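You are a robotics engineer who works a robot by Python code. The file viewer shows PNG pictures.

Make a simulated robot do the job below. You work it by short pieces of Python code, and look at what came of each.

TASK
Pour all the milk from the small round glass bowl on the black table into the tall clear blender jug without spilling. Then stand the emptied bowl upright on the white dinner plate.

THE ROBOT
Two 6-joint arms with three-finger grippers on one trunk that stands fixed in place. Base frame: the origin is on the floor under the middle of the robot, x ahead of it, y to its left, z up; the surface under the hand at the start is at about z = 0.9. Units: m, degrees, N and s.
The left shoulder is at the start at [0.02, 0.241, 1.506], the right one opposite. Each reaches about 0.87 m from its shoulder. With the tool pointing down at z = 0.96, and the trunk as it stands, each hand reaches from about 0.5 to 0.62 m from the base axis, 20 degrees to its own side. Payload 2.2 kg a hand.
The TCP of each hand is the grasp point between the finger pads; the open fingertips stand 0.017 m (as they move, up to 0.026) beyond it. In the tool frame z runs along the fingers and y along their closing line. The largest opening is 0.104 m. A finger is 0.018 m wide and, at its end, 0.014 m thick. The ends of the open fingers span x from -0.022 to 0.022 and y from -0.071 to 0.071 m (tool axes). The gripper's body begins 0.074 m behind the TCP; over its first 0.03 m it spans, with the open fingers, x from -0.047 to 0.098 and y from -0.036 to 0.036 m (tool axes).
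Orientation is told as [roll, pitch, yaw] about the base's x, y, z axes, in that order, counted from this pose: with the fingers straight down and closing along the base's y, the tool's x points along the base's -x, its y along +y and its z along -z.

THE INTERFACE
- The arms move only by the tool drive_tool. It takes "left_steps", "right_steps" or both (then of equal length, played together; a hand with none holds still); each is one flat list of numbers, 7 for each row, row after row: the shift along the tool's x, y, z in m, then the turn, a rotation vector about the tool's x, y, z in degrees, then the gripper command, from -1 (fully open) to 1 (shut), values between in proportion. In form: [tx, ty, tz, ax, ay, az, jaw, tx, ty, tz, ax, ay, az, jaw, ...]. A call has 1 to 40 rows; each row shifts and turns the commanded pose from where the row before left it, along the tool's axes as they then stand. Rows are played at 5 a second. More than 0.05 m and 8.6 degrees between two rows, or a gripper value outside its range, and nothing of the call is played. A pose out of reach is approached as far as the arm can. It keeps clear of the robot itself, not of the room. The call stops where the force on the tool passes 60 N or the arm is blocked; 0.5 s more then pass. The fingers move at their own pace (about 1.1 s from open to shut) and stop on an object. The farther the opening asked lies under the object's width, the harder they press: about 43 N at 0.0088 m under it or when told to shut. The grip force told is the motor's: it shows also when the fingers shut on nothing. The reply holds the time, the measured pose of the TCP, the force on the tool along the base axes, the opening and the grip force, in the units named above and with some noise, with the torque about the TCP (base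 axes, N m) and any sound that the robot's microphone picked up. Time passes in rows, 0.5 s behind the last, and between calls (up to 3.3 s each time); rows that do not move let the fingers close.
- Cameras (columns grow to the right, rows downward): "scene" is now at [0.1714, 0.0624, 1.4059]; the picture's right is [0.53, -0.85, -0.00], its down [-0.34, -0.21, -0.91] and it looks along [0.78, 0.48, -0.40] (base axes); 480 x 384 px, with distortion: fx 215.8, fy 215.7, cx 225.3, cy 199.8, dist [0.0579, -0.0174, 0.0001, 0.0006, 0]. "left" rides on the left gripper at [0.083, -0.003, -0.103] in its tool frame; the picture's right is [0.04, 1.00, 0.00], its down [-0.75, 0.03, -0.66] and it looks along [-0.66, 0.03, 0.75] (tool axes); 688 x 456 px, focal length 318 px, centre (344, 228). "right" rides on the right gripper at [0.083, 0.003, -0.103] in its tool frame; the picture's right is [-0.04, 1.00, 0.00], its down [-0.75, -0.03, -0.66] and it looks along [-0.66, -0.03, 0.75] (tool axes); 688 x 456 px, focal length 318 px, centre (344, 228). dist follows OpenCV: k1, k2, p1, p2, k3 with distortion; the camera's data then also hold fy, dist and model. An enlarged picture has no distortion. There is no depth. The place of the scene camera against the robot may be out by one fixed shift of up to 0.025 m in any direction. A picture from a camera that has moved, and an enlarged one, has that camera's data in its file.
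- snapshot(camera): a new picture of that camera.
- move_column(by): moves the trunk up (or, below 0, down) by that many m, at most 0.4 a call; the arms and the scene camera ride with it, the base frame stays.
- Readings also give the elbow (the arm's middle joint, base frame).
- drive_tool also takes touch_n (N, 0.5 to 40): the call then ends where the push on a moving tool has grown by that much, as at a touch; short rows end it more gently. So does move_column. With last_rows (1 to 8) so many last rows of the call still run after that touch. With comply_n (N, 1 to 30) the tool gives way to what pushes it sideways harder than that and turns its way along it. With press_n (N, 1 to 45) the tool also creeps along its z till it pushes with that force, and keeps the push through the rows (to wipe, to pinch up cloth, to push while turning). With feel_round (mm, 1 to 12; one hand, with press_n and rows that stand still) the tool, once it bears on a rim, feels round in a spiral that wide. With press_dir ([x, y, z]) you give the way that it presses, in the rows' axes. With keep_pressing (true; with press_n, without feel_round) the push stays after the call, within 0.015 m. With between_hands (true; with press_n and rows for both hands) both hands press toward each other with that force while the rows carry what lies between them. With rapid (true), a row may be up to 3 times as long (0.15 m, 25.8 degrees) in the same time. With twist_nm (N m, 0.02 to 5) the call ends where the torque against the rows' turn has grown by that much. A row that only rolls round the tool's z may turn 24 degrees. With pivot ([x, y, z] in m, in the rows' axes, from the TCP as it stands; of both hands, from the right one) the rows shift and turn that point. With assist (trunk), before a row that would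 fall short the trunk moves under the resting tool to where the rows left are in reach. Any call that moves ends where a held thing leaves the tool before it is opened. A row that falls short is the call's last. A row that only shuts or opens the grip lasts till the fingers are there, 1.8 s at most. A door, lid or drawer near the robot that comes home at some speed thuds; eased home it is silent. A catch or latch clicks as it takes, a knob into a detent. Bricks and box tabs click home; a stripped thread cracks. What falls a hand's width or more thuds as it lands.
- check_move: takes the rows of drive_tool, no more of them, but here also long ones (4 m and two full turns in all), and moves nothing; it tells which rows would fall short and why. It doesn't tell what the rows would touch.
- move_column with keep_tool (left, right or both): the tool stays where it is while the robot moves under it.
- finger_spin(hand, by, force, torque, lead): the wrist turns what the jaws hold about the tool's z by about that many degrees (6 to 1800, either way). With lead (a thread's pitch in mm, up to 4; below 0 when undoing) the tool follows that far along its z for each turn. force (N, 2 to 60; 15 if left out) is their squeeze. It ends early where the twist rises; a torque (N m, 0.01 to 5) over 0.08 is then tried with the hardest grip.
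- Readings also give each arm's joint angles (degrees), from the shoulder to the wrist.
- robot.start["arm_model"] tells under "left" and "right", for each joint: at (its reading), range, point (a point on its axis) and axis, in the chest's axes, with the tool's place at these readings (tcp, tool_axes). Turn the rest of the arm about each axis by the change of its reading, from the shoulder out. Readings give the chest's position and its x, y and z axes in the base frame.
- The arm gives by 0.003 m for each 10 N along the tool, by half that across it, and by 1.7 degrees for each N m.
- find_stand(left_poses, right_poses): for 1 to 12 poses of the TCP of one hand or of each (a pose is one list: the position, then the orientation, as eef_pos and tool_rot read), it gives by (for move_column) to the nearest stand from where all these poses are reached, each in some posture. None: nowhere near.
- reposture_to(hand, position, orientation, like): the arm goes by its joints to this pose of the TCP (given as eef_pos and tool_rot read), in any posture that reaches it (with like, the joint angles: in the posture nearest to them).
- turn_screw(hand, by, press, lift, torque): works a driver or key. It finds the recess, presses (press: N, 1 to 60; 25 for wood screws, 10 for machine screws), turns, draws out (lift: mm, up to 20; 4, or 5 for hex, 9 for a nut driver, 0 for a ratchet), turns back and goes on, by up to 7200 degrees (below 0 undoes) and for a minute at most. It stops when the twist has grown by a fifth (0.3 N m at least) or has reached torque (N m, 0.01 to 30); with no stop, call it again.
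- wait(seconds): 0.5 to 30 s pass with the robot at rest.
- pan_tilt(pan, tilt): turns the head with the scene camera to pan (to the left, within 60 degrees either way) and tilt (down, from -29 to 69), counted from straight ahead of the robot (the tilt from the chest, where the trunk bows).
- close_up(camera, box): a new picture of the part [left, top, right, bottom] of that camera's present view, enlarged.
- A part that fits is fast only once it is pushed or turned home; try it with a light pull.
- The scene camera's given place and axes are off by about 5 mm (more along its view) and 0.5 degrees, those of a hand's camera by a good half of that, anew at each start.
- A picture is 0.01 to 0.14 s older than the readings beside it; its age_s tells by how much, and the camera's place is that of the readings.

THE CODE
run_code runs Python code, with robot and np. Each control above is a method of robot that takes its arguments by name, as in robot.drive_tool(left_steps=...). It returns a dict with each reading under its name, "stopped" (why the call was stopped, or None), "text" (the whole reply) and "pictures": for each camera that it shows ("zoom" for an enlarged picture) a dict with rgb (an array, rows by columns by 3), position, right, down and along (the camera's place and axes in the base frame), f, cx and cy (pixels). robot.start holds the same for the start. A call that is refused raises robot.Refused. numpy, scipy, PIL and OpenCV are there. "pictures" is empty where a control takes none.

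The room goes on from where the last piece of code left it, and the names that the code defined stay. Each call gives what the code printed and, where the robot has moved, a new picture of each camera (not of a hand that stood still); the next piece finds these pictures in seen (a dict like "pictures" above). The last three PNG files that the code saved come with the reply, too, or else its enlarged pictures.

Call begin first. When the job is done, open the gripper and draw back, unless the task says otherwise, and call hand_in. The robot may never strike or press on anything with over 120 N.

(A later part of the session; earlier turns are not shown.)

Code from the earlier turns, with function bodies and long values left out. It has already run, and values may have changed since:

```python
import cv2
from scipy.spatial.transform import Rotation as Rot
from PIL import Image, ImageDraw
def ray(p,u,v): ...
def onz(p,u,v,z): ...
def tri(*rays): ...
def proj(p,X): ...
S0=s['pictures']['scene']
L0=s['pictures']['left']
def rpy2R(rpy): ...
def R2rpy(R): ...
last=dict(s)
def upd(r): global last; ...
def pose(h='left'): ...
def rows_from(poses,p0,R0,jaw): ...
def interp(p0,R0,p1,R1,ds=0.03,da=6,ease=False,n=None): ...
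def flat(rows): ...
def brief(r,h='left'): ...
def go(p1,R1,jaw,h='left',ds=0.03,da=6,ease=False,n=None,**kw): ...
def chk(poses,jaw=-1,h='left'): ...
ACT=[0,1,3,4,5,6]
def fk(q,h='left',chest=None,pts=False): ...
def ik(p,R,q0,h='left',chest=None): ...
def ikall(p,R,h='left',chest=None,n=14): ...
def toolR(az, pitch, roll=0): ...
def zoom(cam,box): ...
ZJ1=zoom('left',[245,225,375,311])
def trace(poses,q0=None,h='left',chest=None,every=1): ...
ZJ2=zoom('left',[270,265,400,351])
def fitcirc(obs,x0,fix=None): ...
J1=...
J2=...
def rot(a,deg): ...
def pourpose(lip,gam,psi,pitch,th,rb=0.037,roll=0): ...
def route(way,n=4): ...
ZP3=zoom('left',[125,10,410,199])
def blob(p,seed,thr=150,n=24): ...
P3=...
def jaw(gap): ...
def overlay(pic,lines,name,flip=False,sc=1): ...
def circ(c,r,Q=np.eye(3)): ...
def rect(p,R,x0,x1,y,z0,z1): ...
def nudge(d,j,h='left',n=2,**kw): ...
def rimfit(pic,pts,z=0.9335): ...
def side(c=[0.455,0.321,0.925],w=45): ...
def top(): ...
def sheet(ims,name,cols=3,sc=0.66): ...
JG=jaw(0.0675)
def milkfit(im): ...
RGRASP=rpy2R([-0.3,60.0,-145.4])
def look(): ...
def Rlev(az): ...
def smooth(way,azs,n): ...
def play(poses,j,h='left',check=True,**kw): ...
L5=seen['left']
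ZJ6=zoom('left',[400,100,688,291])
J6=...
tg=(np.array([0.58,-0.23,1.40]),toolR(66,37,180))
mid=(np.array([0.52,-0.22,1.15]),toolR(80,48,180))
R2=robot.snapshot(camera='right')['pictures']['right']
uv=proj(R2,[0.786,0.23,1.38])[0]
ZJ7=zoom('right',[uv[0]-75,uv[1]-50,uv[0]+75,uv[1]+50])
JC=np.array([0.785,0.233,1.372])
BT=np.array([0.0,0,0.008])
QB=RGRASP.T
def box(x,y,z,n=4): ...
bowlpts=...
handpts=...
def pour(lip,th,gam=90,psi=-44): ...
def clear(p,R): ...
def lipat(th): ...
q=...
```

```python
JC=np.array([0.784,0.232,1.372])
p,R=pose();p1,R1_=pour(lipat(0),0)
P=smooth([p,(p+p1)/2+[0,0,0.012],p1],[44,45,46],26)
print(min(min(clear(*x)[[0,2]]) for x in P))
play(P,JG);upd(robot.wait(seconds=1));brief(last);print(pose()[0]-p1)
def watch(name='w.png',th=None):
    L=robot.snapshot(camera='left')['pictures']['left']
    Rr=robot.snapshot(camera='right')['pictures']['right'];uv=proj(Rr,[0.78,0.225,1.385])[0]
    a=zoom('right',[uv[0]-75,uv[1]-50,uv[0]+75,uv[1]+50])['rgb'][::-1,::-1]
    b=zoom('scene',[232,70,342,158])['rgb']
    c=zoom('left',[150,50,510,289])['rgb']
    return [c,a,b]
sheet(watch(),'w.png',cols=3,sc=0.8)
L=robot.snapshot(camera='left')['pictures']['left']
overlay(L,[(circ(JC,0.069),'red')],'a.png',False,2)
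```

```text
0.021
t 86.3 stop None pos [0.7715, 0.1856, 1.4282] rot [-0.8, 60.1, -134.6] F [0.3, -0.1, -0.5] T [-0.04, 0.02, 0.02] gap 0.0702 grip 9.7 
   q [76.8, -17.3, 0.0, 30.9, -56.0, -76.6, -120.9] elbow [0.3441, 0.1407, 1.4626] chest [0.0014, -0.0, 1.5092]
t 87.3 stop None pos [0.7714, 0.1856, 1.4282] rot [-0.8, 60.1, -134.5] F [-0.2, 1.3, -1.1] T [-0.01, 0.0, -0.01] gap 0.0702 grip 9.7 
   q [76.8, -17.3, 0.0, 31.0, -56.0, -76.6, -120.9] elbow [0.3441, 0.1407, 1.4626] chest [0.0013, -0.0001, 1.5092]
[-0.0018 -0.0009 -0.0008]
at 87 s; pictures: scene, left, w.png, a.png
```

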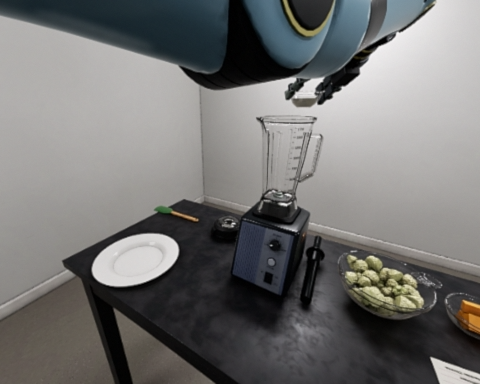

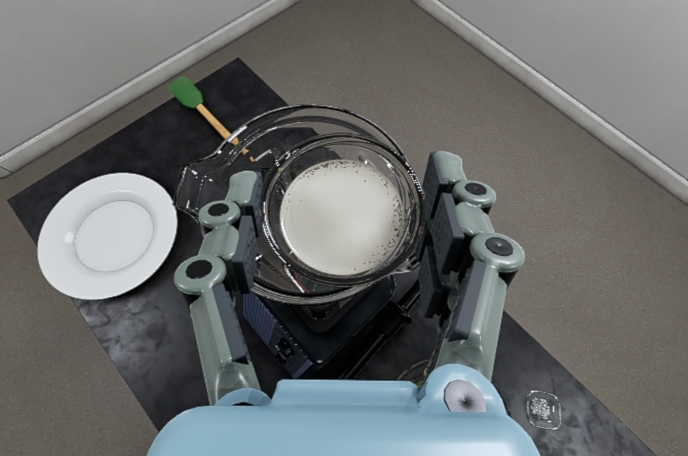

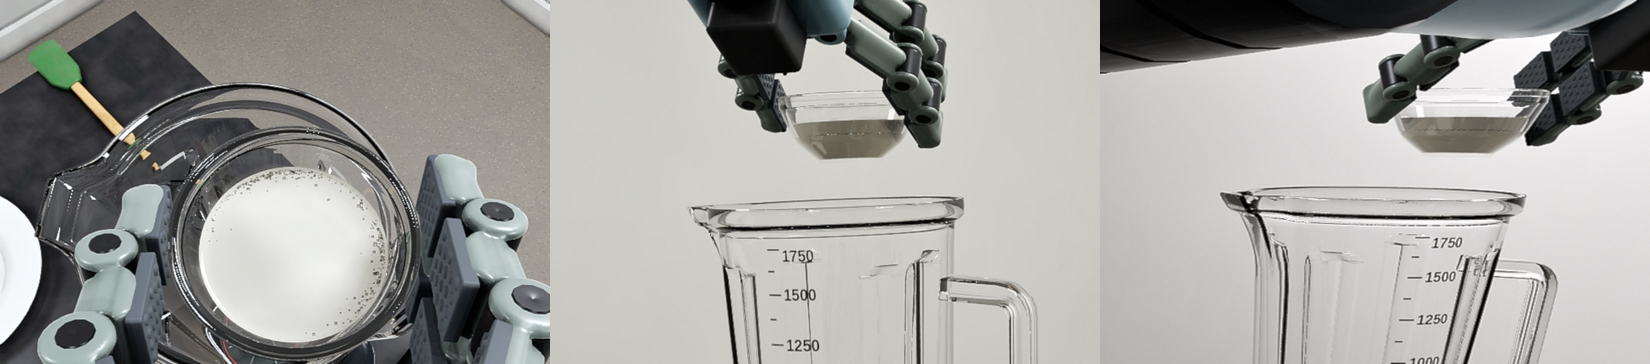

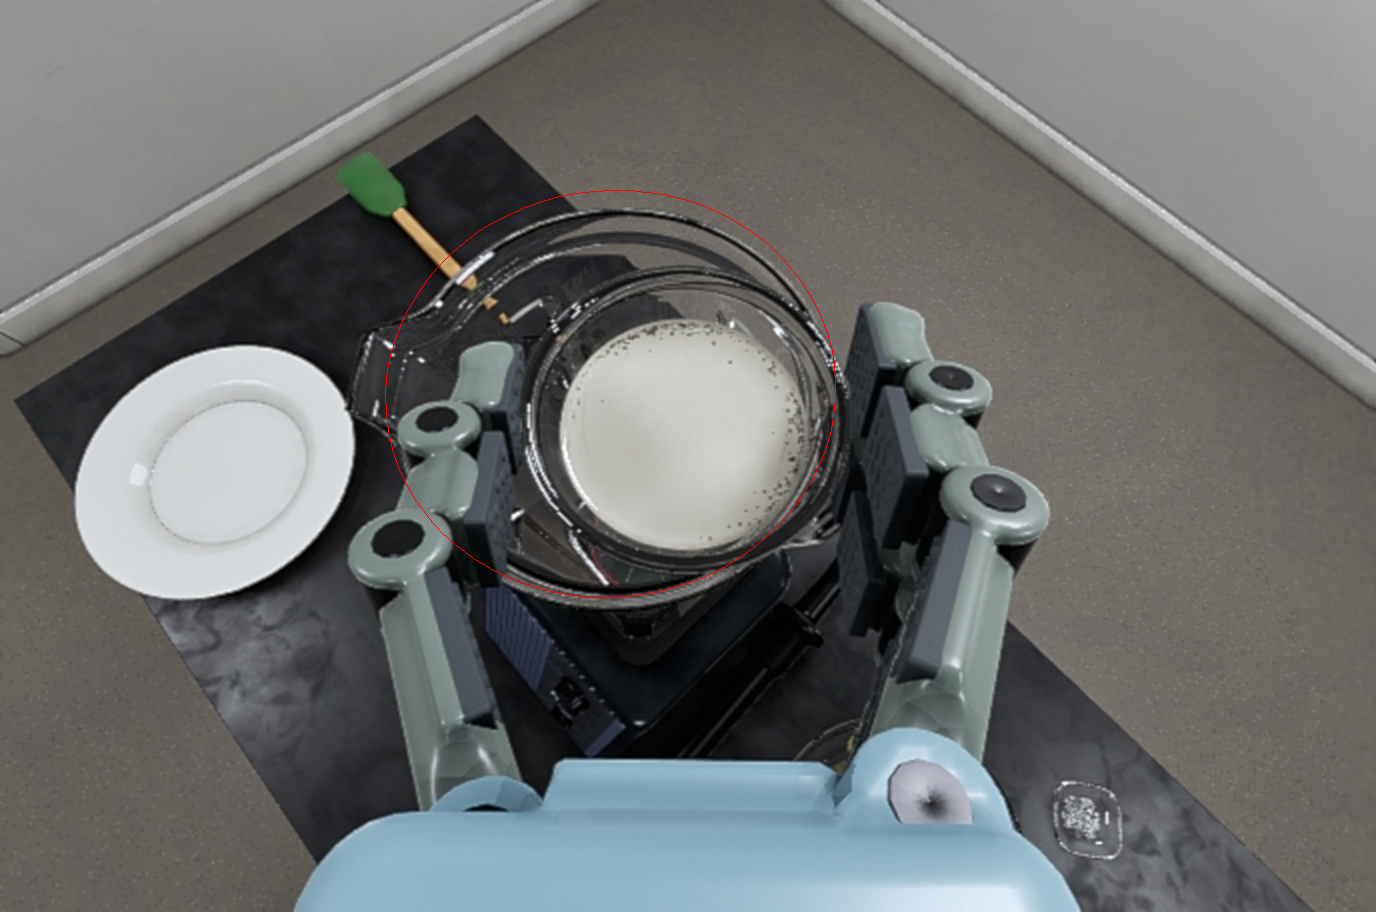

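```python
JC=np.array([0.782,0.229,1.372])
def lipat(th): return np.array([0.778,np.interp(th,[0,20,60,110],[0.228,0.224,0.224,0.230]),JC[2]+np.interp(th,[0,20,45,70,110],[0.055,0.041,0.029,0.027,0.034])])
def tilt(a,b,n,ease=True,hold=0):
    t=np.arange(1,n+1)/n
    if ease: t=(1-np.cos(np.pi*t))/2
    P=[pour(lipat(x),x) for x in a+(b-a)*t]
    # blend the present small pose error out over the rows
    p0,R0=pose();pa,Ra=pour(lipat(a),a);dp=p0-pa;dr=Rot.from_matrix(R0@Ra.T).as_rotvec()
    P=[(p+dp*(1-k),Rot.from_rotvec(dr*(1-k)).as_matrix()@R) for (p,R),k in zip(P,t)]
    r=play(P+[P[-1]]*hold,JG,touch_n=None) if False else play(P+[P[-1]]*hold,JG)
    print('   err',pose()[0]-P[-1][0],'clear',clear(*pose()));return r
tilt(0,22,16)
sheet(watch(),'w.png',cols=3,sc=0.8)
```

```text
t 90.7 stop None pos [0.7747, 0.1888, 1.4303] rot [20.4, 42.2, -117.4] F [-1.0, -0.5, -1.7] T [0.0, 0.0, -0.02] gap 0.0702 grip 9.4 
   q [77.8, -13.0, 0.0, 37.4, -34.1, -80.7, -118.7] elbow [0.3507, 0.1612, 1.4706] chest [0.0013, -0.0001, 1.5092]
   err [0.0015 0.0025 0.0009] clear [0.023 0.017 0.031 0.023]
at 91 s; pictures: scene, left, w.png
```

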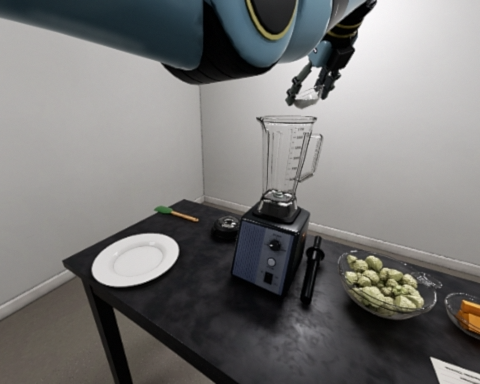

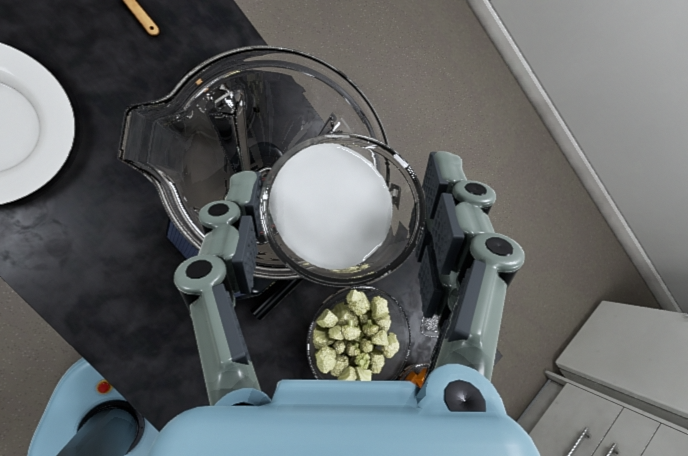

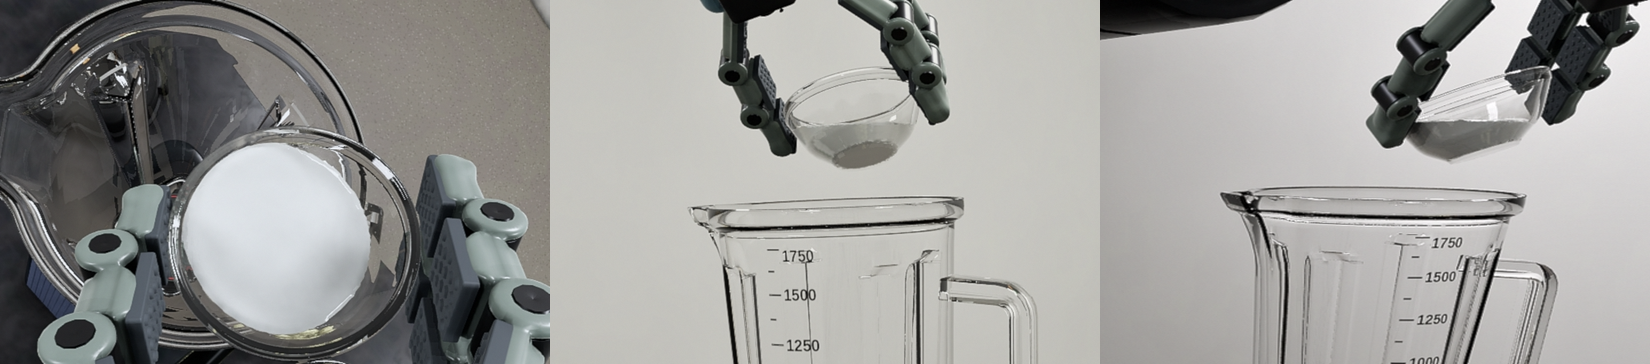

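```python
tilt(22,42,20)
W=watch()
sheet(W,'w.png',cols=3,sc=0.8)
Image.fromarray(zoom('scene',[215,70,365,235])['rgb']).save('j.png')
```

```text
t 95.6 stop None pos [0.7734, 0.1935, 1.431] rot [30.3, 23.6, -112.2] F [0.5, 0.5, -0.6] T [0.0, 0.0, 0.01] gap 0.0702 grip 9.0 
   q [77.2, -7.2, 0.0, 43.3, -13.1, -84.4, -115.1] elbow [0.3581, 0.1973, 1.466] chest [0.0013, 0.0001, 1.5092]
   err [ 0.0002 -0.001  -0.0007] clear [0.022 0.017 0.022 0.014]
at 97 s; pictures: scene, left, w.png, j.png
```

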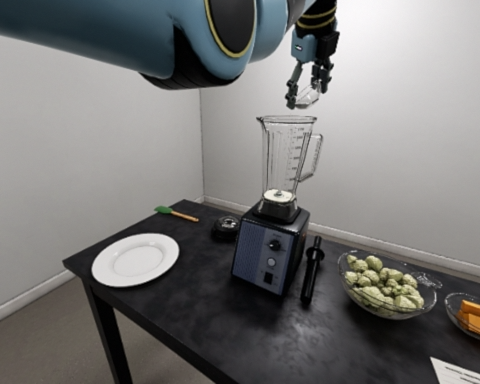

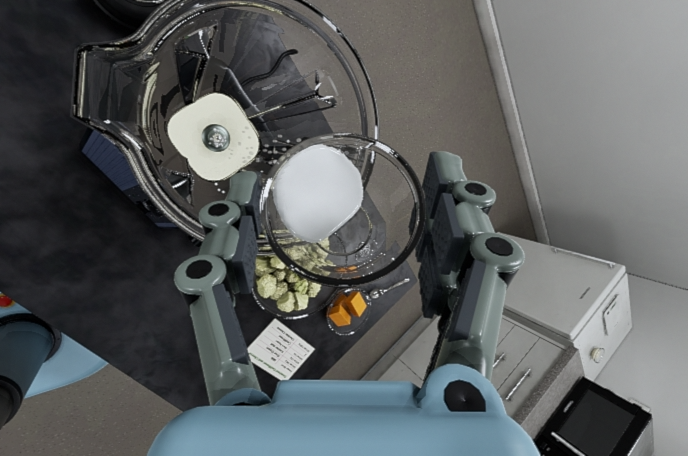

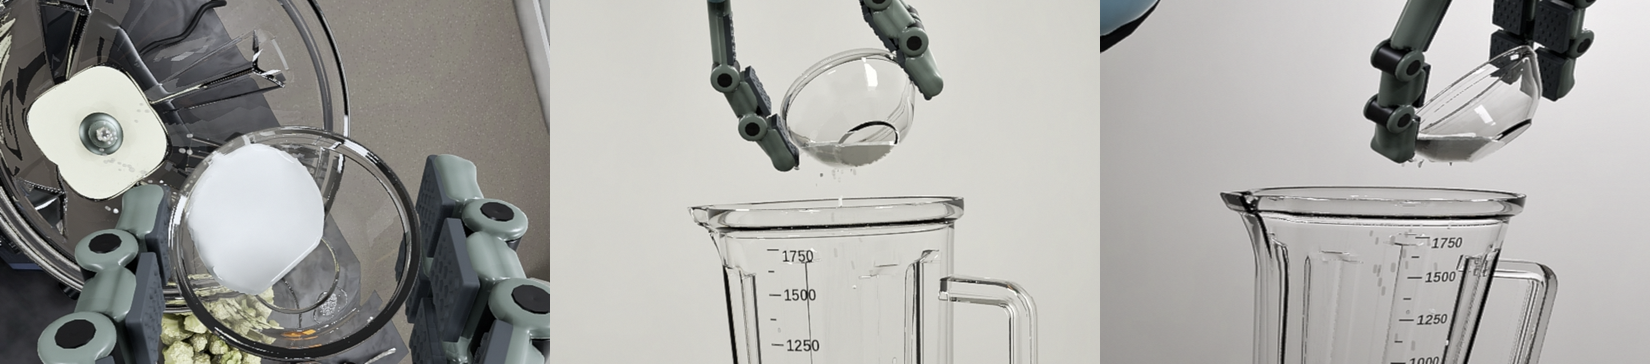

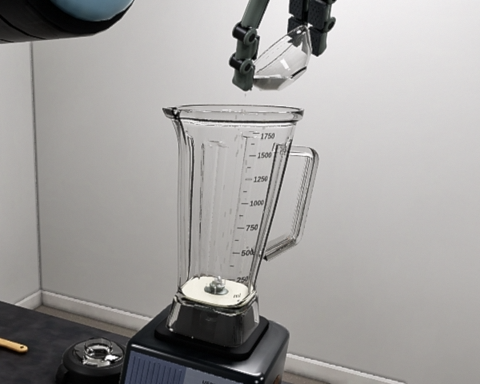

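```python
tilt(42,75,22)
W1=watch()
tilt(75,105,16)
upd(robot.wait(seconds=4));brief(last)
W2=watch()
sheet(W1+W2,'w.png',cols=3,sc=0.8)
```

```text
t 101.9 stop None pos [0.7721, 0.216, 1.4397] rot [41.8, -6.9, -110.6] F [-0.3, 0.2, -0.2] T [0.05, -0.02, -0.03] gap 0.0702 grip 8.8 
   q [76.3, 4.3, 0.0, 45.2, 22.2, -84.1, -106.5] elbow [0.3594, 0.2676, 1.456] chest [0.0013, -0.0, 1.5092]
   err [-0.0011 -0.001  -0.0008] clear [0.039 0.025 0.023 0.016]
t 105.8 stop None pos [0.7747, 0.2427, 1.445] rot [54.7, -34.7, -115.3] F [0.6, -1.3, -0.3] T [-0.05, -0.01, 0.01] gap 0.0702 grip 8.3 
   q [74.0, 13.1, 0.0, 39.3, 54.3, -76.4, -102.9] elbow [0.3487, 0.3199, 1.4461] chest [0.0013, 0.0002, 1.5092]
   err [0.0015 0.0006 0.0003] clear [0.052 0.033 0.023 0.022]
t 109.8 stop None pos [0.7747, 0.2424, 1.4451] rot [54.7, -34.7, -115.4] F [-0.9, -0.5, -0.6] T [0.0, -0.01, 0.0] gap 0.0702 grip 8.8 
   q [74.0, 13.1, 0.0, 39.3, 54.3, -76.4, -102.9] elbow [0.3487, 0.3199, 1.4461] chest [0.0013, 0.0001, 1.5092]
at 110 s; pictures: scene, left, w.png
```

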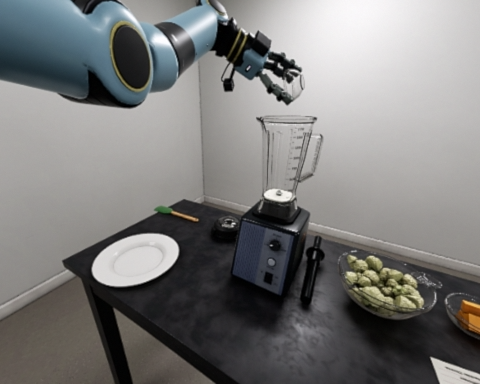

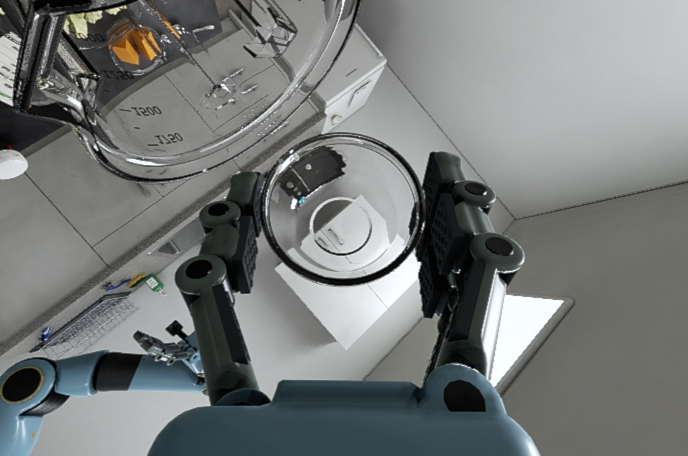

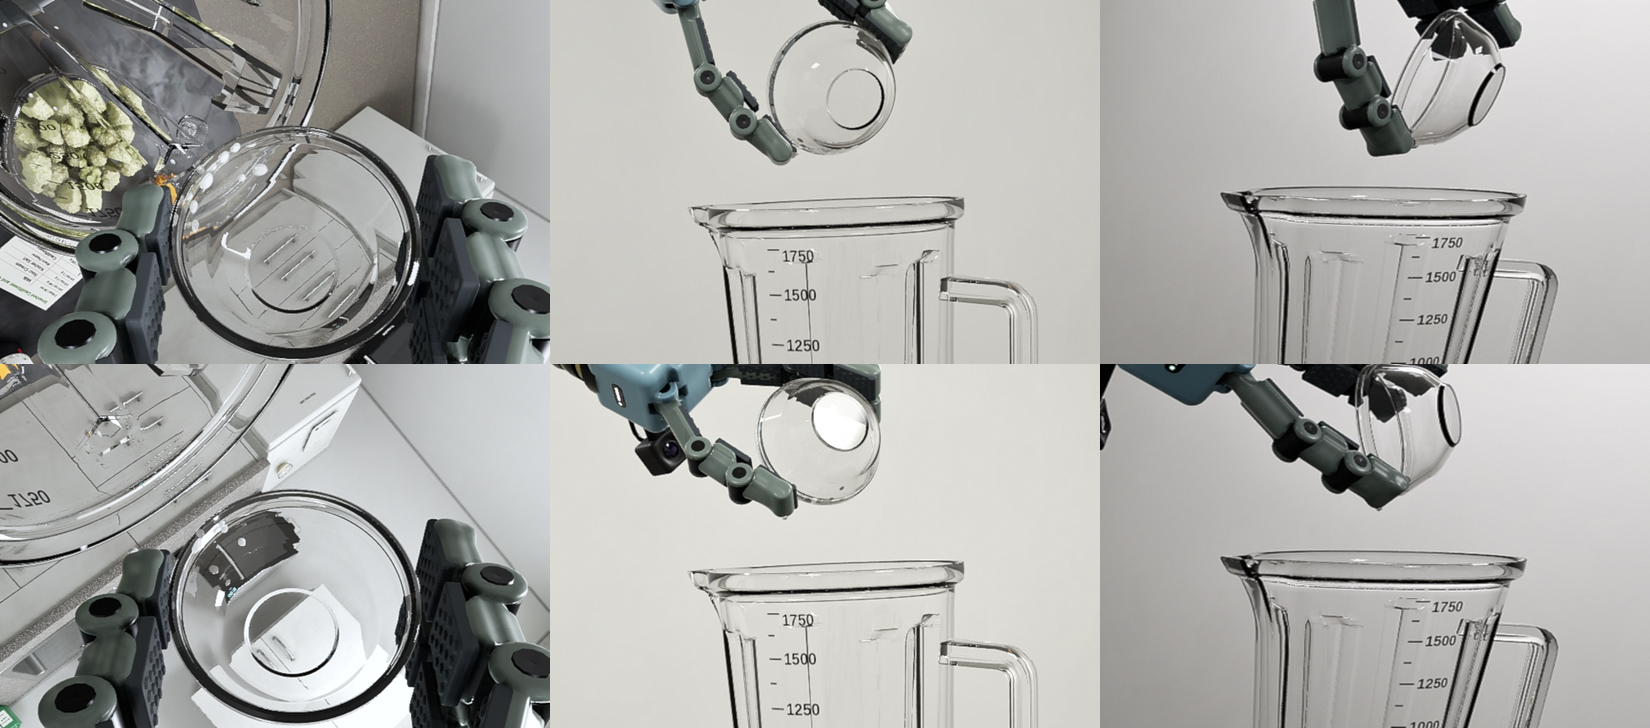

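```python
tilt(105,116,8)
upd(robot.wait(seconds=12));brief(last)
a=zoom('left',[215,115,395,234]);Image.fromarray(a['rgb']).save('a.png')
Rr=robot.snapshot(camera='right')['pictures']['right'];uv=proj(Rr,[0.775,0.235,1.425])[0]
Image.fromarray(zoom('right',[uv[0]-45,uv[1]-30,uv[0]+45,uv[1]+30])['rgb'][::-1,::-1]).save('b.png')
```

```text
t 111.7 stop None pos [0.7731, 0.2504, 1.4437] rot [61.1, -44.9, -119.1] F [-1.3, 0.4, -0.3] T [0.02, -0.03, 0.0] gap 0.0702 grip 9.4 
   q [72.4, 15.4, 0.0, 36.7, 66.0, -73.5, -102.8] elbow [0.3461, 0.332, 1.4383] chest [0.0013, 0.0001, 1.5092]
   err [-0.0001  0.0004  0.0013] clear [ 0.052  0.035  0.023 -0.003]
t 123.7 stop None pos [0.7731, 0.2505, 1.4436] rot [61.1, -44.9, -119.0] F [-1.0, -0.3, -0.8] T [0.04, 0.03, 0.01] gap 0.0702 grip 8.9 
   q [72.4, 15.4, 0.0, 36.7, 65.9, -73.5, -102.8] elbow [0.3461, 0.332, 1.4383] chest [0.0013, 0.0001, 1.5092]
at 124 s; pictures: scene, left, a.png, b.png
```

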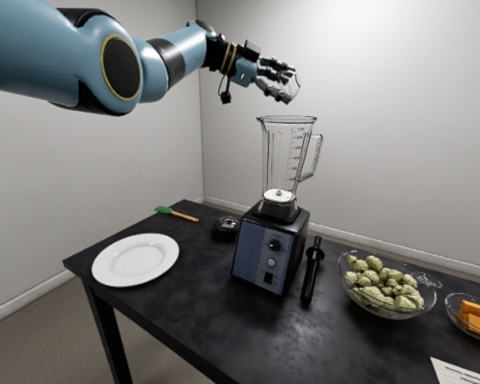

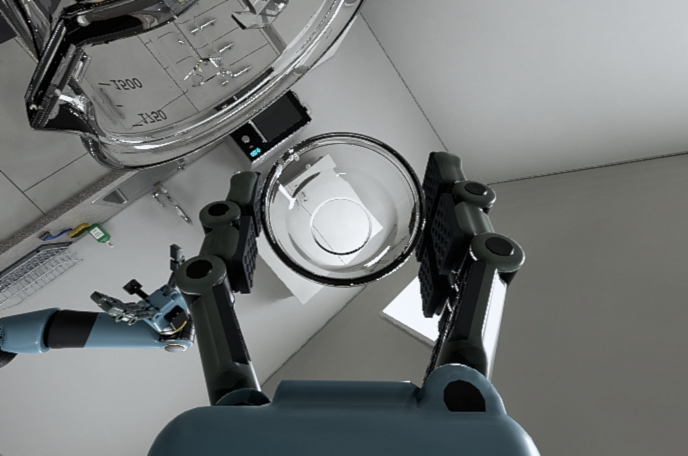

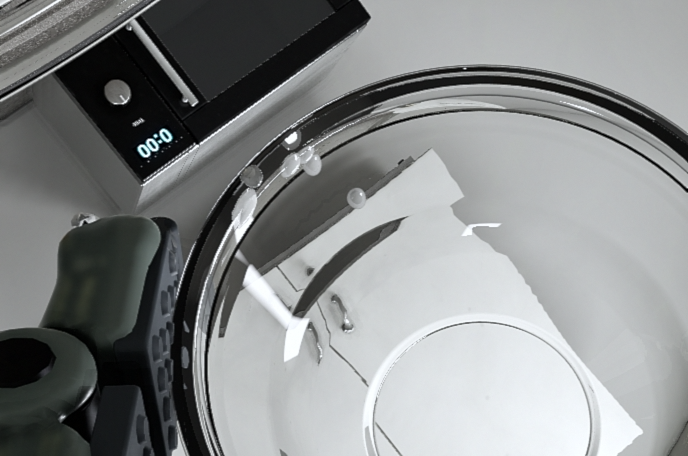

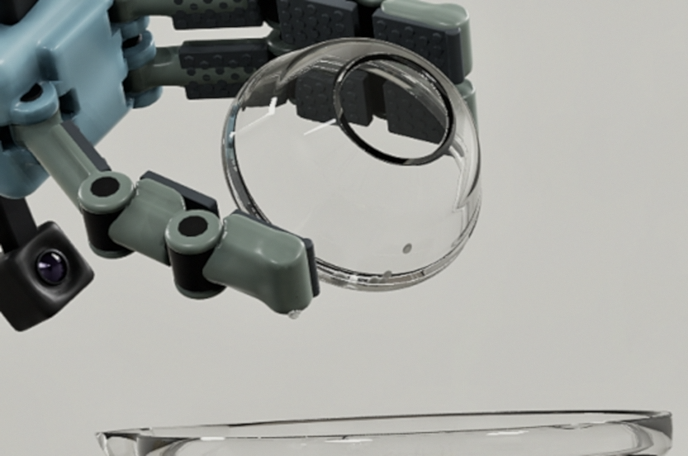

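```python
tilt(116,42,26)
a=zoom('left',[60,0,430,245]);Image.fromarray(a['rgb']).save('a.png')
tilt(42,0,16)
upd(robot.wait(seconds=1))
Image.fromarray(top()).save('b.png')
Image.fromarray(zoom('scene',[245,170,320,230])['rgb']).save('j.png')
```

```text
t 129.2 stop None pos [0.7735, 0.1958, 1.4313] rot [30.4, 23.4, -112.3] F [0.0, -0.7, -0.6] T [0.0, 0.01, 0.02] gap 0.0702 grip 8.7 
   q [77.6, -7.0, 0.0, 42.7, -12.5, -84.0, -115.2] elbow [0.3586, 0.1991, 1.4683] chest [0.0013, -0.0001, 1.5092]
   err [ 0.0003  0.0013 -0.0004] clear [0.024 0.018 0.023 0.014]
t 132.8 stop None pos [0.7743, 0.1839, 1.4289] rot [-0.2, 60.1, -133.9] F [0.3, 0.3, -0.9] T [-0.02, 0.0, -0.02] gap 0.0702 grip 8.5 
   q [77.6, -17.4, 0.0, 29.5, -55.9, -76.4, -119.9] elbow [0.3464, 0.1396, 1.4689] chest [0.0012, -0.0001, 1.5092]
   err [ 0.0011 -0.0026 -0.0001] clear [0.021 0.021 0.026 0.026]
at 134 s; pictures: scene, left, a.png, b.png, j.png
```

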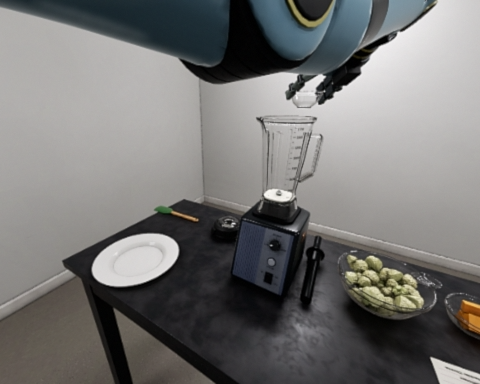

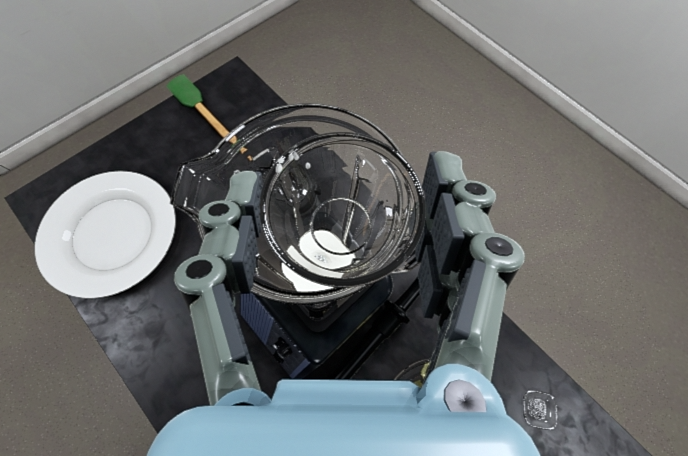

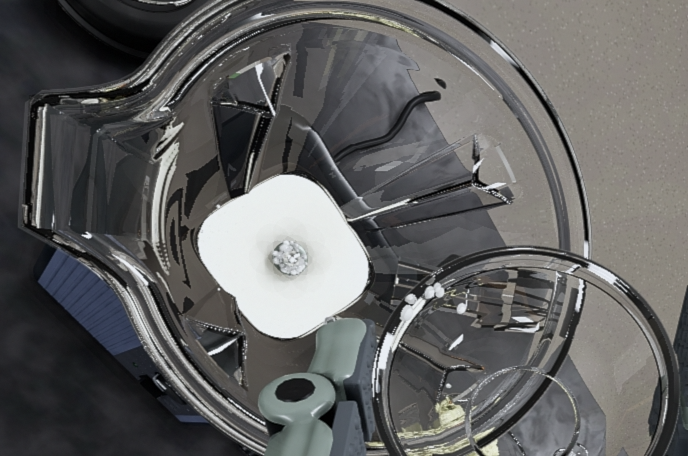

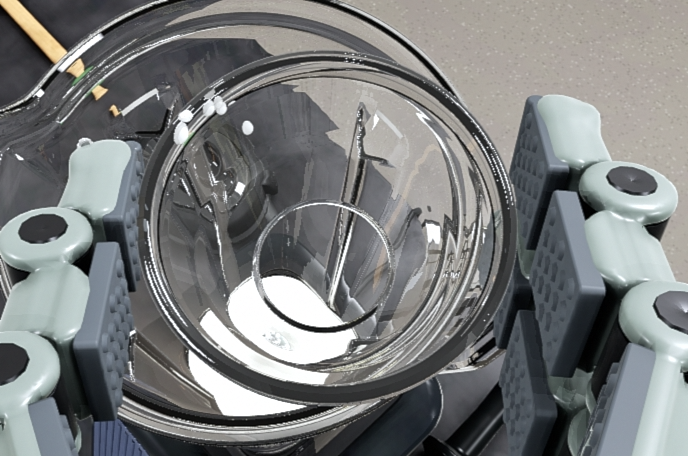

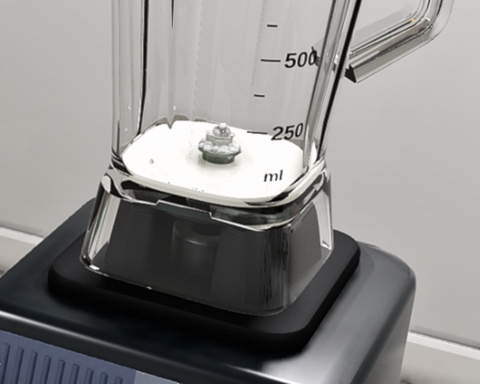

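```python
p,R=pose()
P=smooth([p,[0.705,0.235,1.455],[0.63,0.30,1.46]],[46,45,44],20)
print(min(min(clear(*x)[[0,2]]) for x in P))
play(P,JG)
print('plate',fitcirc([(ZP3,P3)],[0.53,0.6,0.93,0.13],{2:0.925}))
print(tri(ray(ZP3,353,238),ray(L5,213,188),ray(L0,391,75)))
for az in (55,62,70):
    way=[([0.58,0.38,1.33],Rlev(46)),([0.55,0.50,1.18],Rlev((46+az)/2+3)),([0.535,0.605,1.05],Rlev(az)),([0.535,0.605,0.94],Rlev(az))]
    trace(way);chk(way,JG)
```

```text
0.021
t 137.9 stop None pos [0.6299, 0.2997, 1.4609] rot [-0.5, 59.9, -135.7] F [0.0, -0.2, -0.9] T [0.0, 0.01, -0.03] gap 0.0702 grip 8.7 
   q [50.4, -11.9, 0.0, 96.2, -49.6, -93.5, -158.3] elbow [0.2978, 0.17, 1.3199] chest [0.0011, -0.0, 1.5092]
plate (array([0.5378, 0.6176, 0.925 , 0.1333]), np.float64(0.5163445695694189))
(array([0.5379, 0.6167, 0.9098]), [0.0026845613936864886, 0.002174519717497508, 0.004323607528318842])
0 [0.58 0.38 1.33] [  29.    1.  108.  -38.  -88. -150.] err 0.0000 elb [0.215  0.2487 1.2251]
1 [0.55 0.5  1.18] [  15.   19.   95.  -29.  -73. -126.] err 0.0000 elb [0.1343 0.3517 1.2036]
2 [0.535 0.605 1.05 ] [  14.   26.   68.  -30.  -49. -110.] err 0.0000 elb [0.1248 0.39   1.2168]
3 [0.535 0.605 0.94 ] [ 27.  20.  29. -63. -30. -79.] err 0.0000 elb [0.1935 0.3561 1.2346]
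every row is in reach
0 [0.58 0.38 1.33] [  29.    1.  108.  -38.  -88. -150.] err 0.0000 elb [0.215  0.2487 1.2251]
1 [0.55 0.5  1.18] [  17.   17.   94.  -32.  -75. -124.] err 0.0000 elb [0.1434 0.3426 1.204 ]
2 [0.535 0.605 1.05 ] [  18.   23.   64.  -35.  -55. -105.] err 0.0000 elb [0.1445 0.3771 1.2182]
3 [0.535 0.605 0.94 ] [ 37.  18.  11. -75. -34. -63.] err 0.0001 elb [0.2436 0.3457 1.2686]
every row is in reach
0 [0.58 0.38 1.33] [  29.    1.  108.  -38.  -88. -150.] err 0.0000 elb [0.215  0.2487 1.2251]
1 [0.55 0.5  1.18] [  18.   16.   92.  -36.  -78. -122.] err 0.0000 elb [0.1541 0.3331 1.2055]
2 [0.535 0.605 1.05 ] [  22.   21.   59.  -40.  -60. -100.] err 0.0000 elb [0.1699 0.3639 1.2243]
3 [0.535 0.605 0.94 ] [ 39.  17.  11. -69. -39. -66.] err 0.0104 elb [0.2507 0.3407 1.2732]
left hand would fall short: row 4 (row 4: the arm is stretched; short by 0.017 m and 0.0 degrees; the last pose is in reach with the trunk moved by -0.1 m; with assist the robot looks for a place from which the rows are in reach)
at 138 s; pictures: scene, left
```

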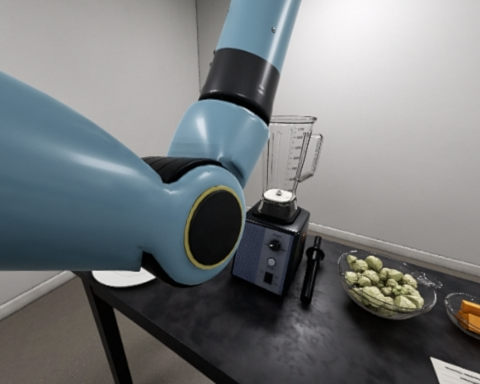

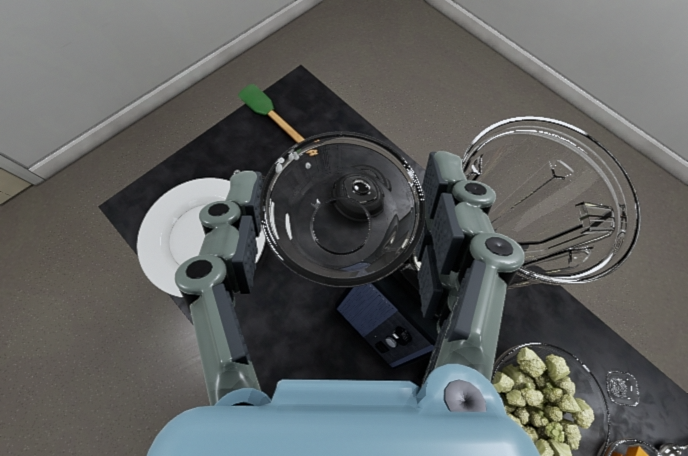

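```python
p,R=pose()
PP=np.array([0.5375,0.615,0])-Rlev(54)@BT*[1,1,0]
P=smooth([p,[0.58,0.38,1.33],[0.55,0.52,1.16],PP+[0,0,0.99]],[44,46,52,54],40)
play(P,JG)
go([0.52,-0.22,1.15],toolR(80,48,180),-1,h='right',ds=0.03,ease=True)
go([0.49,-0.11,1.03],toolR(88,52,180),-1,h='right',ds=0.03,ease=True)
R1=robot.snapshot(camera='right')['pictures']['right']
Image.fromarray(side([0.53,0.61,0.95],w=70)).save('side.png')
brief(last)
```

```text
t 146.0 stop None pos [0.5359, 0.6128, 0.9889] rot [0.0, 60.3, -126.2] F [0.1, 1.4, -1.5] T [-0.02, 0.01, -0.01] gap 0.0702 grip 9.3 
   q [17.8, 23.4, 0.0, 52.3, -40.0, -37.9, -100.5] elbow [0.1432, 0.3754, 1.2157] chest [0.0009, 0.0004, 1.506]
t 149.2 stop None pos [0.5234, -0.2201, 1.1491] rot [-0.2, -42.1, 79.8] F [0.4, 0.2, -0.1] T [-0.03, 0.02, -0.02] gap 0.1041 grip 0.0 
   q [25.8, 17.0, 0.0, 84.4, 58.6, -99.4, -70.1] elbow [0.1904, -0.3381, 1.2226] chest [0.0008, 0.0004, 1.506]
t 151.5 stop None pos [0.4907, -0.109, 1.0286] rot [-0.2, -37.9, 87.8] F [0.2, 0.3, 0.0] T [0.05, -0.01, -0.01] gap 0.1041 grip 0.1 
   q [20.2, -0.1, 0.0, 75.6, 38.0, -93.1, -84.8] elbow [0.1681, -0.2431, 1.1918] chest [0.0008, 0.0005, 1.506]
t 151.5 stop None pos [0.5358, 0.6127, 0.9888] rot [0.0, 60.3, -126.2] F [0.4, 1.0, -0.4] T [-0.01, 0.04, 0.0] gap 0.0702 grip 8.9 
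   q [17.8, 23.4, 0.0, 52.3, -40.0, -37.9, -100.5] elbow [0.1432, 0.3754, 1.2157] chest [0.0008, 0.0005, 1.506]
at 151 s; pictures: scene, right, left, side.png
```

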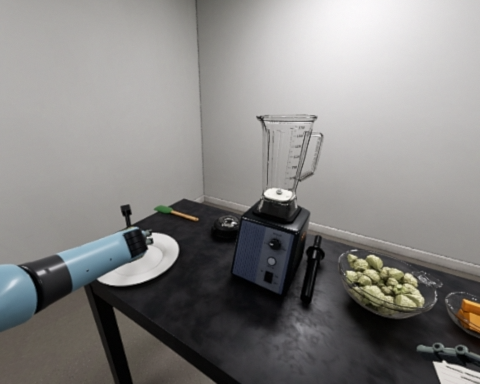

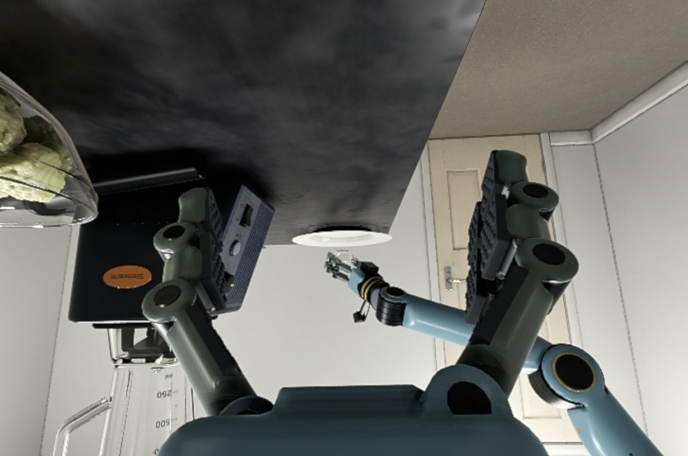

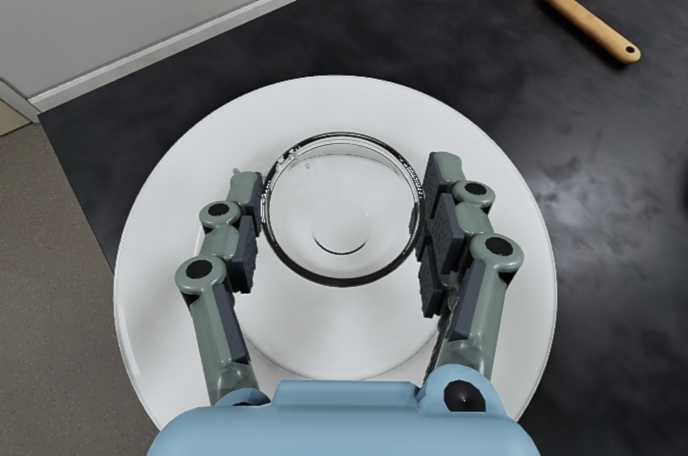

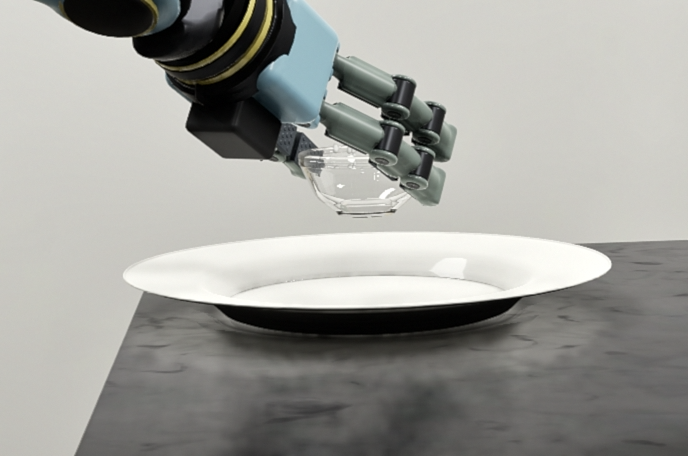

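```python
L7=seen['left']
c=fitcirc([(L7,[(114,300),(335,75),(557,280),(160,160),(500,150),(140,410),(530,400)])],[0.54,0.615,0.925,0.133],{3:0.1333});print(c)
p,R=pose();print('bowl',p+R@BT)
go(PP+[0,0,0.953],Rlev(54),JG,ds=0.006,touch_n=4)
upd(robot.wait(seconds=0.6));brief(last)
a=side([0.53,0.61,0.93],w=60)
r=nudge([0,0,-0.015],JG,n=15,touch_n=2.5)
upd(robot.wait(seconds=0.8));brief(last)
b=side([0.53,0.61,0.93],w=60)
sheet([a,b],'side.png',cols=2,sc=1)
```

```text
(array([0.5377, 0.6172, 0.9239, 0.1333]), np.float64(0.8709681274678803))
bowl [0.5399 0.6183 0.9848]
t 153.3 stop None pos [0.5334, 0.6088, 0.9539] rot [-0.5, 59.8, -126.0] F [0.1, -0.1, 0.3] T [0.01, 0.03, -0.03] gap 0.0702 grip 8.7 
   q [21.9, 21.1, 0.0, 40.1, -50.9, -32.9, -90.2] elbow [0.1667, 0.3642, 1.2221] chest [0.0008, 0.0006, 1.506]
t 153.9 stop None pos [0.5334, 0.6087, 0.9539] rot [-0.5, 59.8, -126.0] F [0.9, 1.2, 0.0] T [-0.03, 0.01, -0.03] gap 0.0702 grip 8.6 
   q [21.9, 21.1, 0.0, 40.2, -50.8, -32.9, -90.3] elbow [0.1667, 0.3642, 1.2221] chest [0.0009, 0.0005, 1.506]
t 157.3 stop stopped in row 14 (left hand): the force on the tool changed by as much as was asked; the commanded pose now lies on the row's line, as far along as the tool got pos [0.5345, 0.6086, 0.9429] rot [-0.5, 59.8, -126.0] F [0.1, -0.4, -0.6] T [0.0, -0.02, 0.03] gap 0.0702 grip 8.8 
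   q [24.3, 20.5, 0.0, 34.1, -56.6, -30.6, -84.6] elbow [0.1816, 0.3617, 1.2279] chest [0.0008, 0.0005, 1.506]
t 158.1 stop None pos [0.5343, 0.6086, 0.9428] rot [-0.4, 59.9, -125.9] F [1.1, 0.2, -0.5] T [0.02, -0.03, 0.0] gap 0.0702 grip 8.6 
   q [24.3, 20.5, 0.0, 34.1, -56.8, -30.6, -84.4] elbow [0.1816, 0.3617, 1.2279] chest [0.0008, 0.0005, 1.506]
at 158 s; pictures: scene, left, side.png
```

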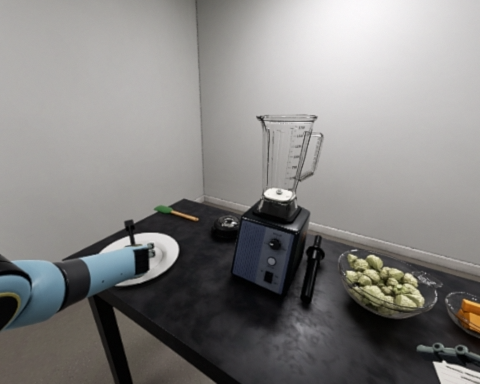

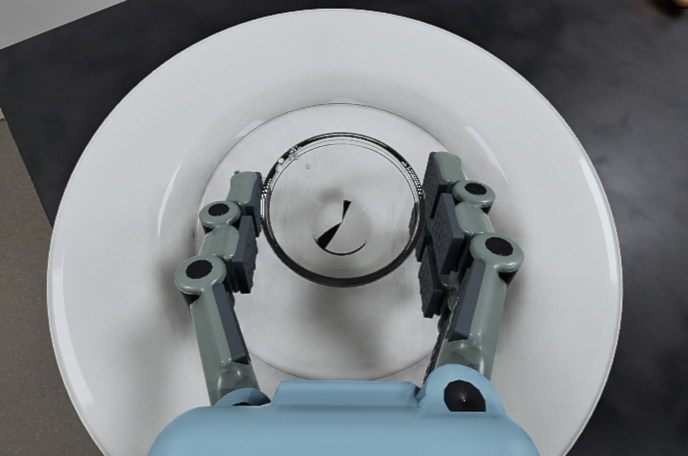

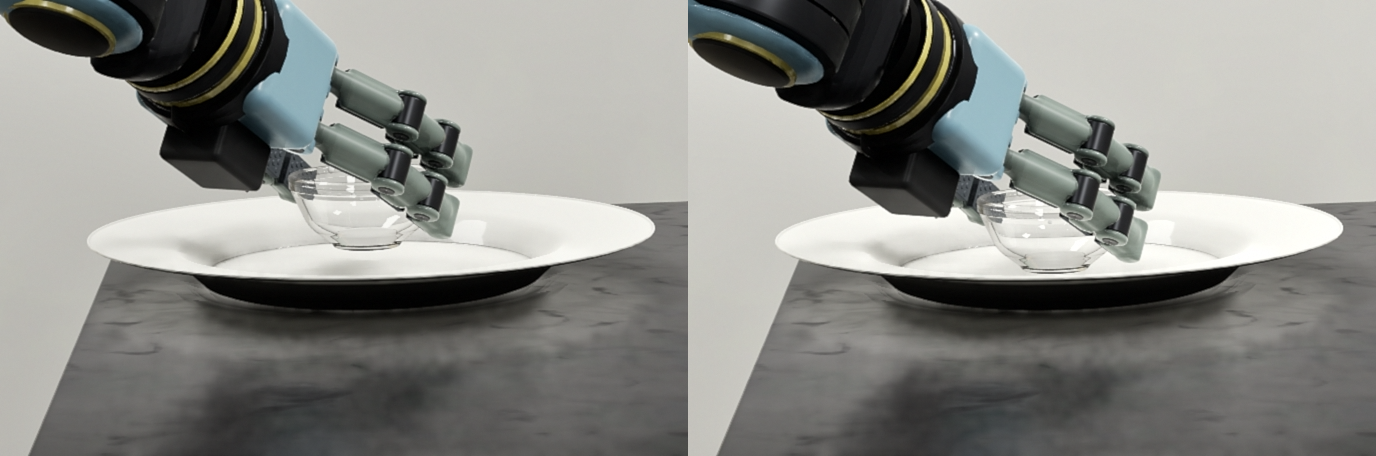

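```python
rows=[[0,0,0,0,0,0,jaw(g)] for g in (0.072,0.076,0.082,0.090,0.098,0.098)]
r=upd(robot.drive_tool(left_steps=flat(rows)));brief(r)
upd(robot.wait(seconds=1));brief(last)
sheet([top(),side([0.53,0.61,0.93],w=60)],'side.png',cols=2,sc=1)
```

```text
t 159.4 stop None pos [0.5342, 0.6086, 0.9431] rot [-0.4, 59.8, -126.0] F [0.0, 0.3, 0.7] T [0.01, -0.01, 0.0] gap 0.0976 grip 0.1 
   q [24.2, 20.5, 0.0, 34.4, -56.4, -30.7, -84.8] elbow [0.1807, 0.3623, 1.2263] chest [0.0008, 0.0004, 1.506]
t 160.4 stop None pos [0.5343, 0.6085, 0.9431] rot [-0.4, 59.8, -126.0] F [0.2, -0.2, 0.9] T [-0.01, -0.01, 0.03] gap 0.0976 grip 0.1 
   q [24.2, 20.5, 0.0, 34.4, -56.4, -30.7, -84.8] elbow [0.1803, 0.3619, 1.2269] chest [0.0008, 0.0005, 1.506]
at 160 s; pictures: scene, left, side.png
```

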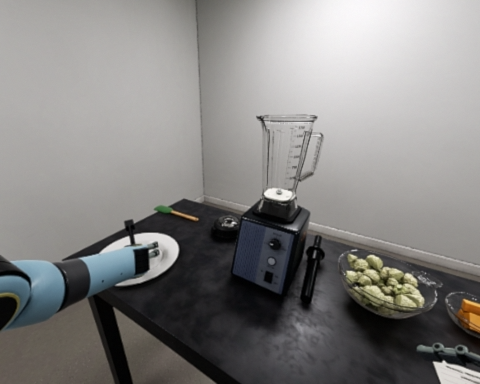

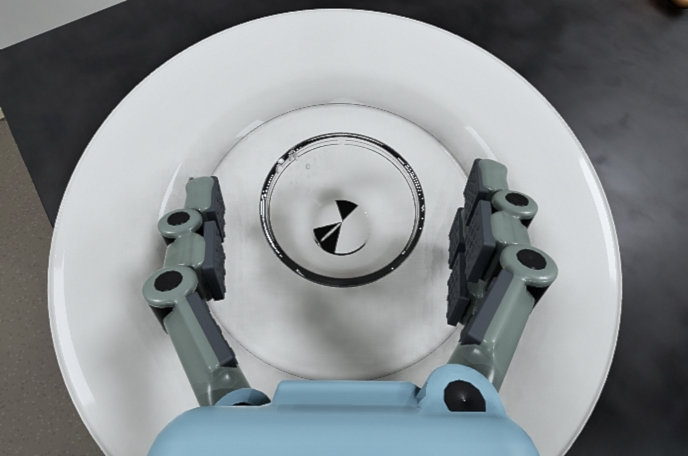

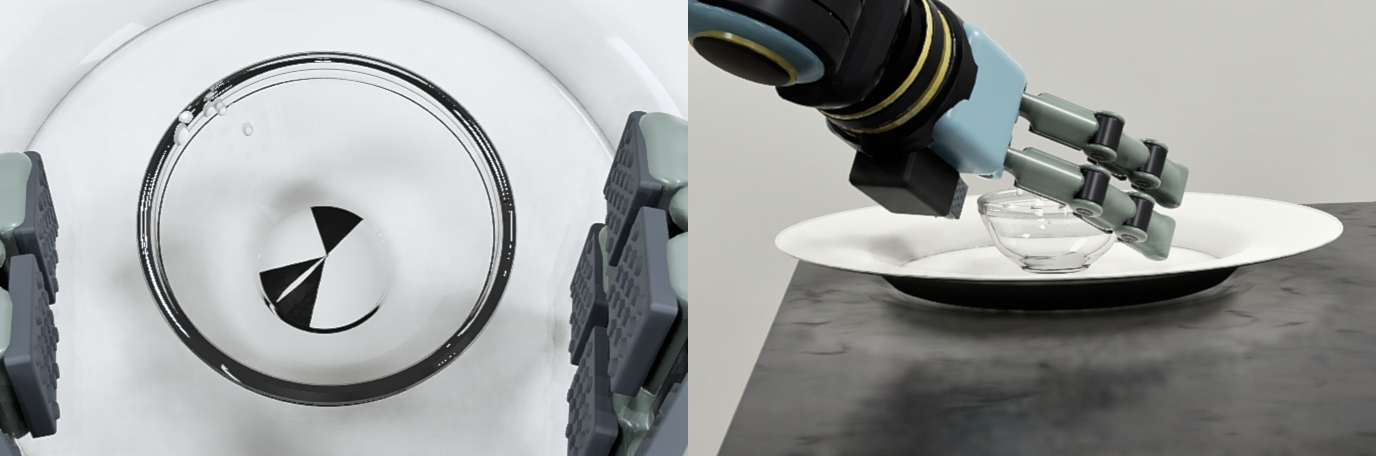

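```python
p,R=pose()
go(p+[-0.005,-0.007,0.07],R,jaw(0.098),ds=0.012,touch_n=6)
way=[([0.47,0.48,1.18],toolR(48,35))];c=chk(way)
if 'every row' in c['text']: go(*way[0],-1,ds=0.03,ease=True)
go([0.5146,-0.24,1.14],toolR(45,70,180),-1,h='right',ds=0.03,ease=True)
upd(robot.wait(seconds=2))
a=zoom('scene',[80,215,200,311])['rgb'];b=zoom('scene',[200,170,380,314])['rgb'];c=zoom('scene',[130,270,270,382])['rgb']
Image.fromarray(np.hstack([a,b,c])).save('end.png')
Image.fromarray(np.hstack([cv2.resize(S0['rgb'],None,fx=1.5,fy=1.5),cv2.resize(robot.snapshot(camera='scene')['pictures']['scene']['rgb'],None,fx=1.5,fy=1.5)])).save('cmp.png')
```

```text
t 163.7 stop None pos [0.5271, 0.603, 1.0122] rot [-0.4, 59.8, -126.0] F [1.4, -0.4, -0.4] T [0.01, 0.05, 0.05] gap 0.0976 grip 0.1 
   q [13.7, 24.3, 0.0, 62.6, -34.0, -44.3, -105.9] elbow [0.1245, 0.3834, 1.2126] chest [0.0008, 0.0005, 1.506]
every row is in reach
t 166.4 stop None pos [0.47, 0.4801, 1.1792] rot [-0.3, 55.1, -132.0] F [-0.5, 0.8, -0.4] T [-0.03, 0.02, 0.03] gap 0.1035 grip 0.1 
   q [0.9, 27.3, 0.0, 115.0, -16.4, -81.4, -126.1] elbow [0.0563, 0.3974, 1.2012] chest [0.0007, 0.0004, 1.506]
t 169.4 stop None pos [0.517, -0.2409, 1.139] rot [0.6, -20.1, 44.9] F [0.8, 0.4, 0.0] T [-0.02, 0.03, -0.02] gap 0.1041 grip 0.1 
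   q [22.3, 9.2, 0.0, 98.2, 24.5, -105.2, -37.8] elbow [0.1765, -0.297, 1.2067] chest [0.0006, 0.0005, 1.506]
at 171 s; pictures: scene, right, left, end.png, cmp.png
```

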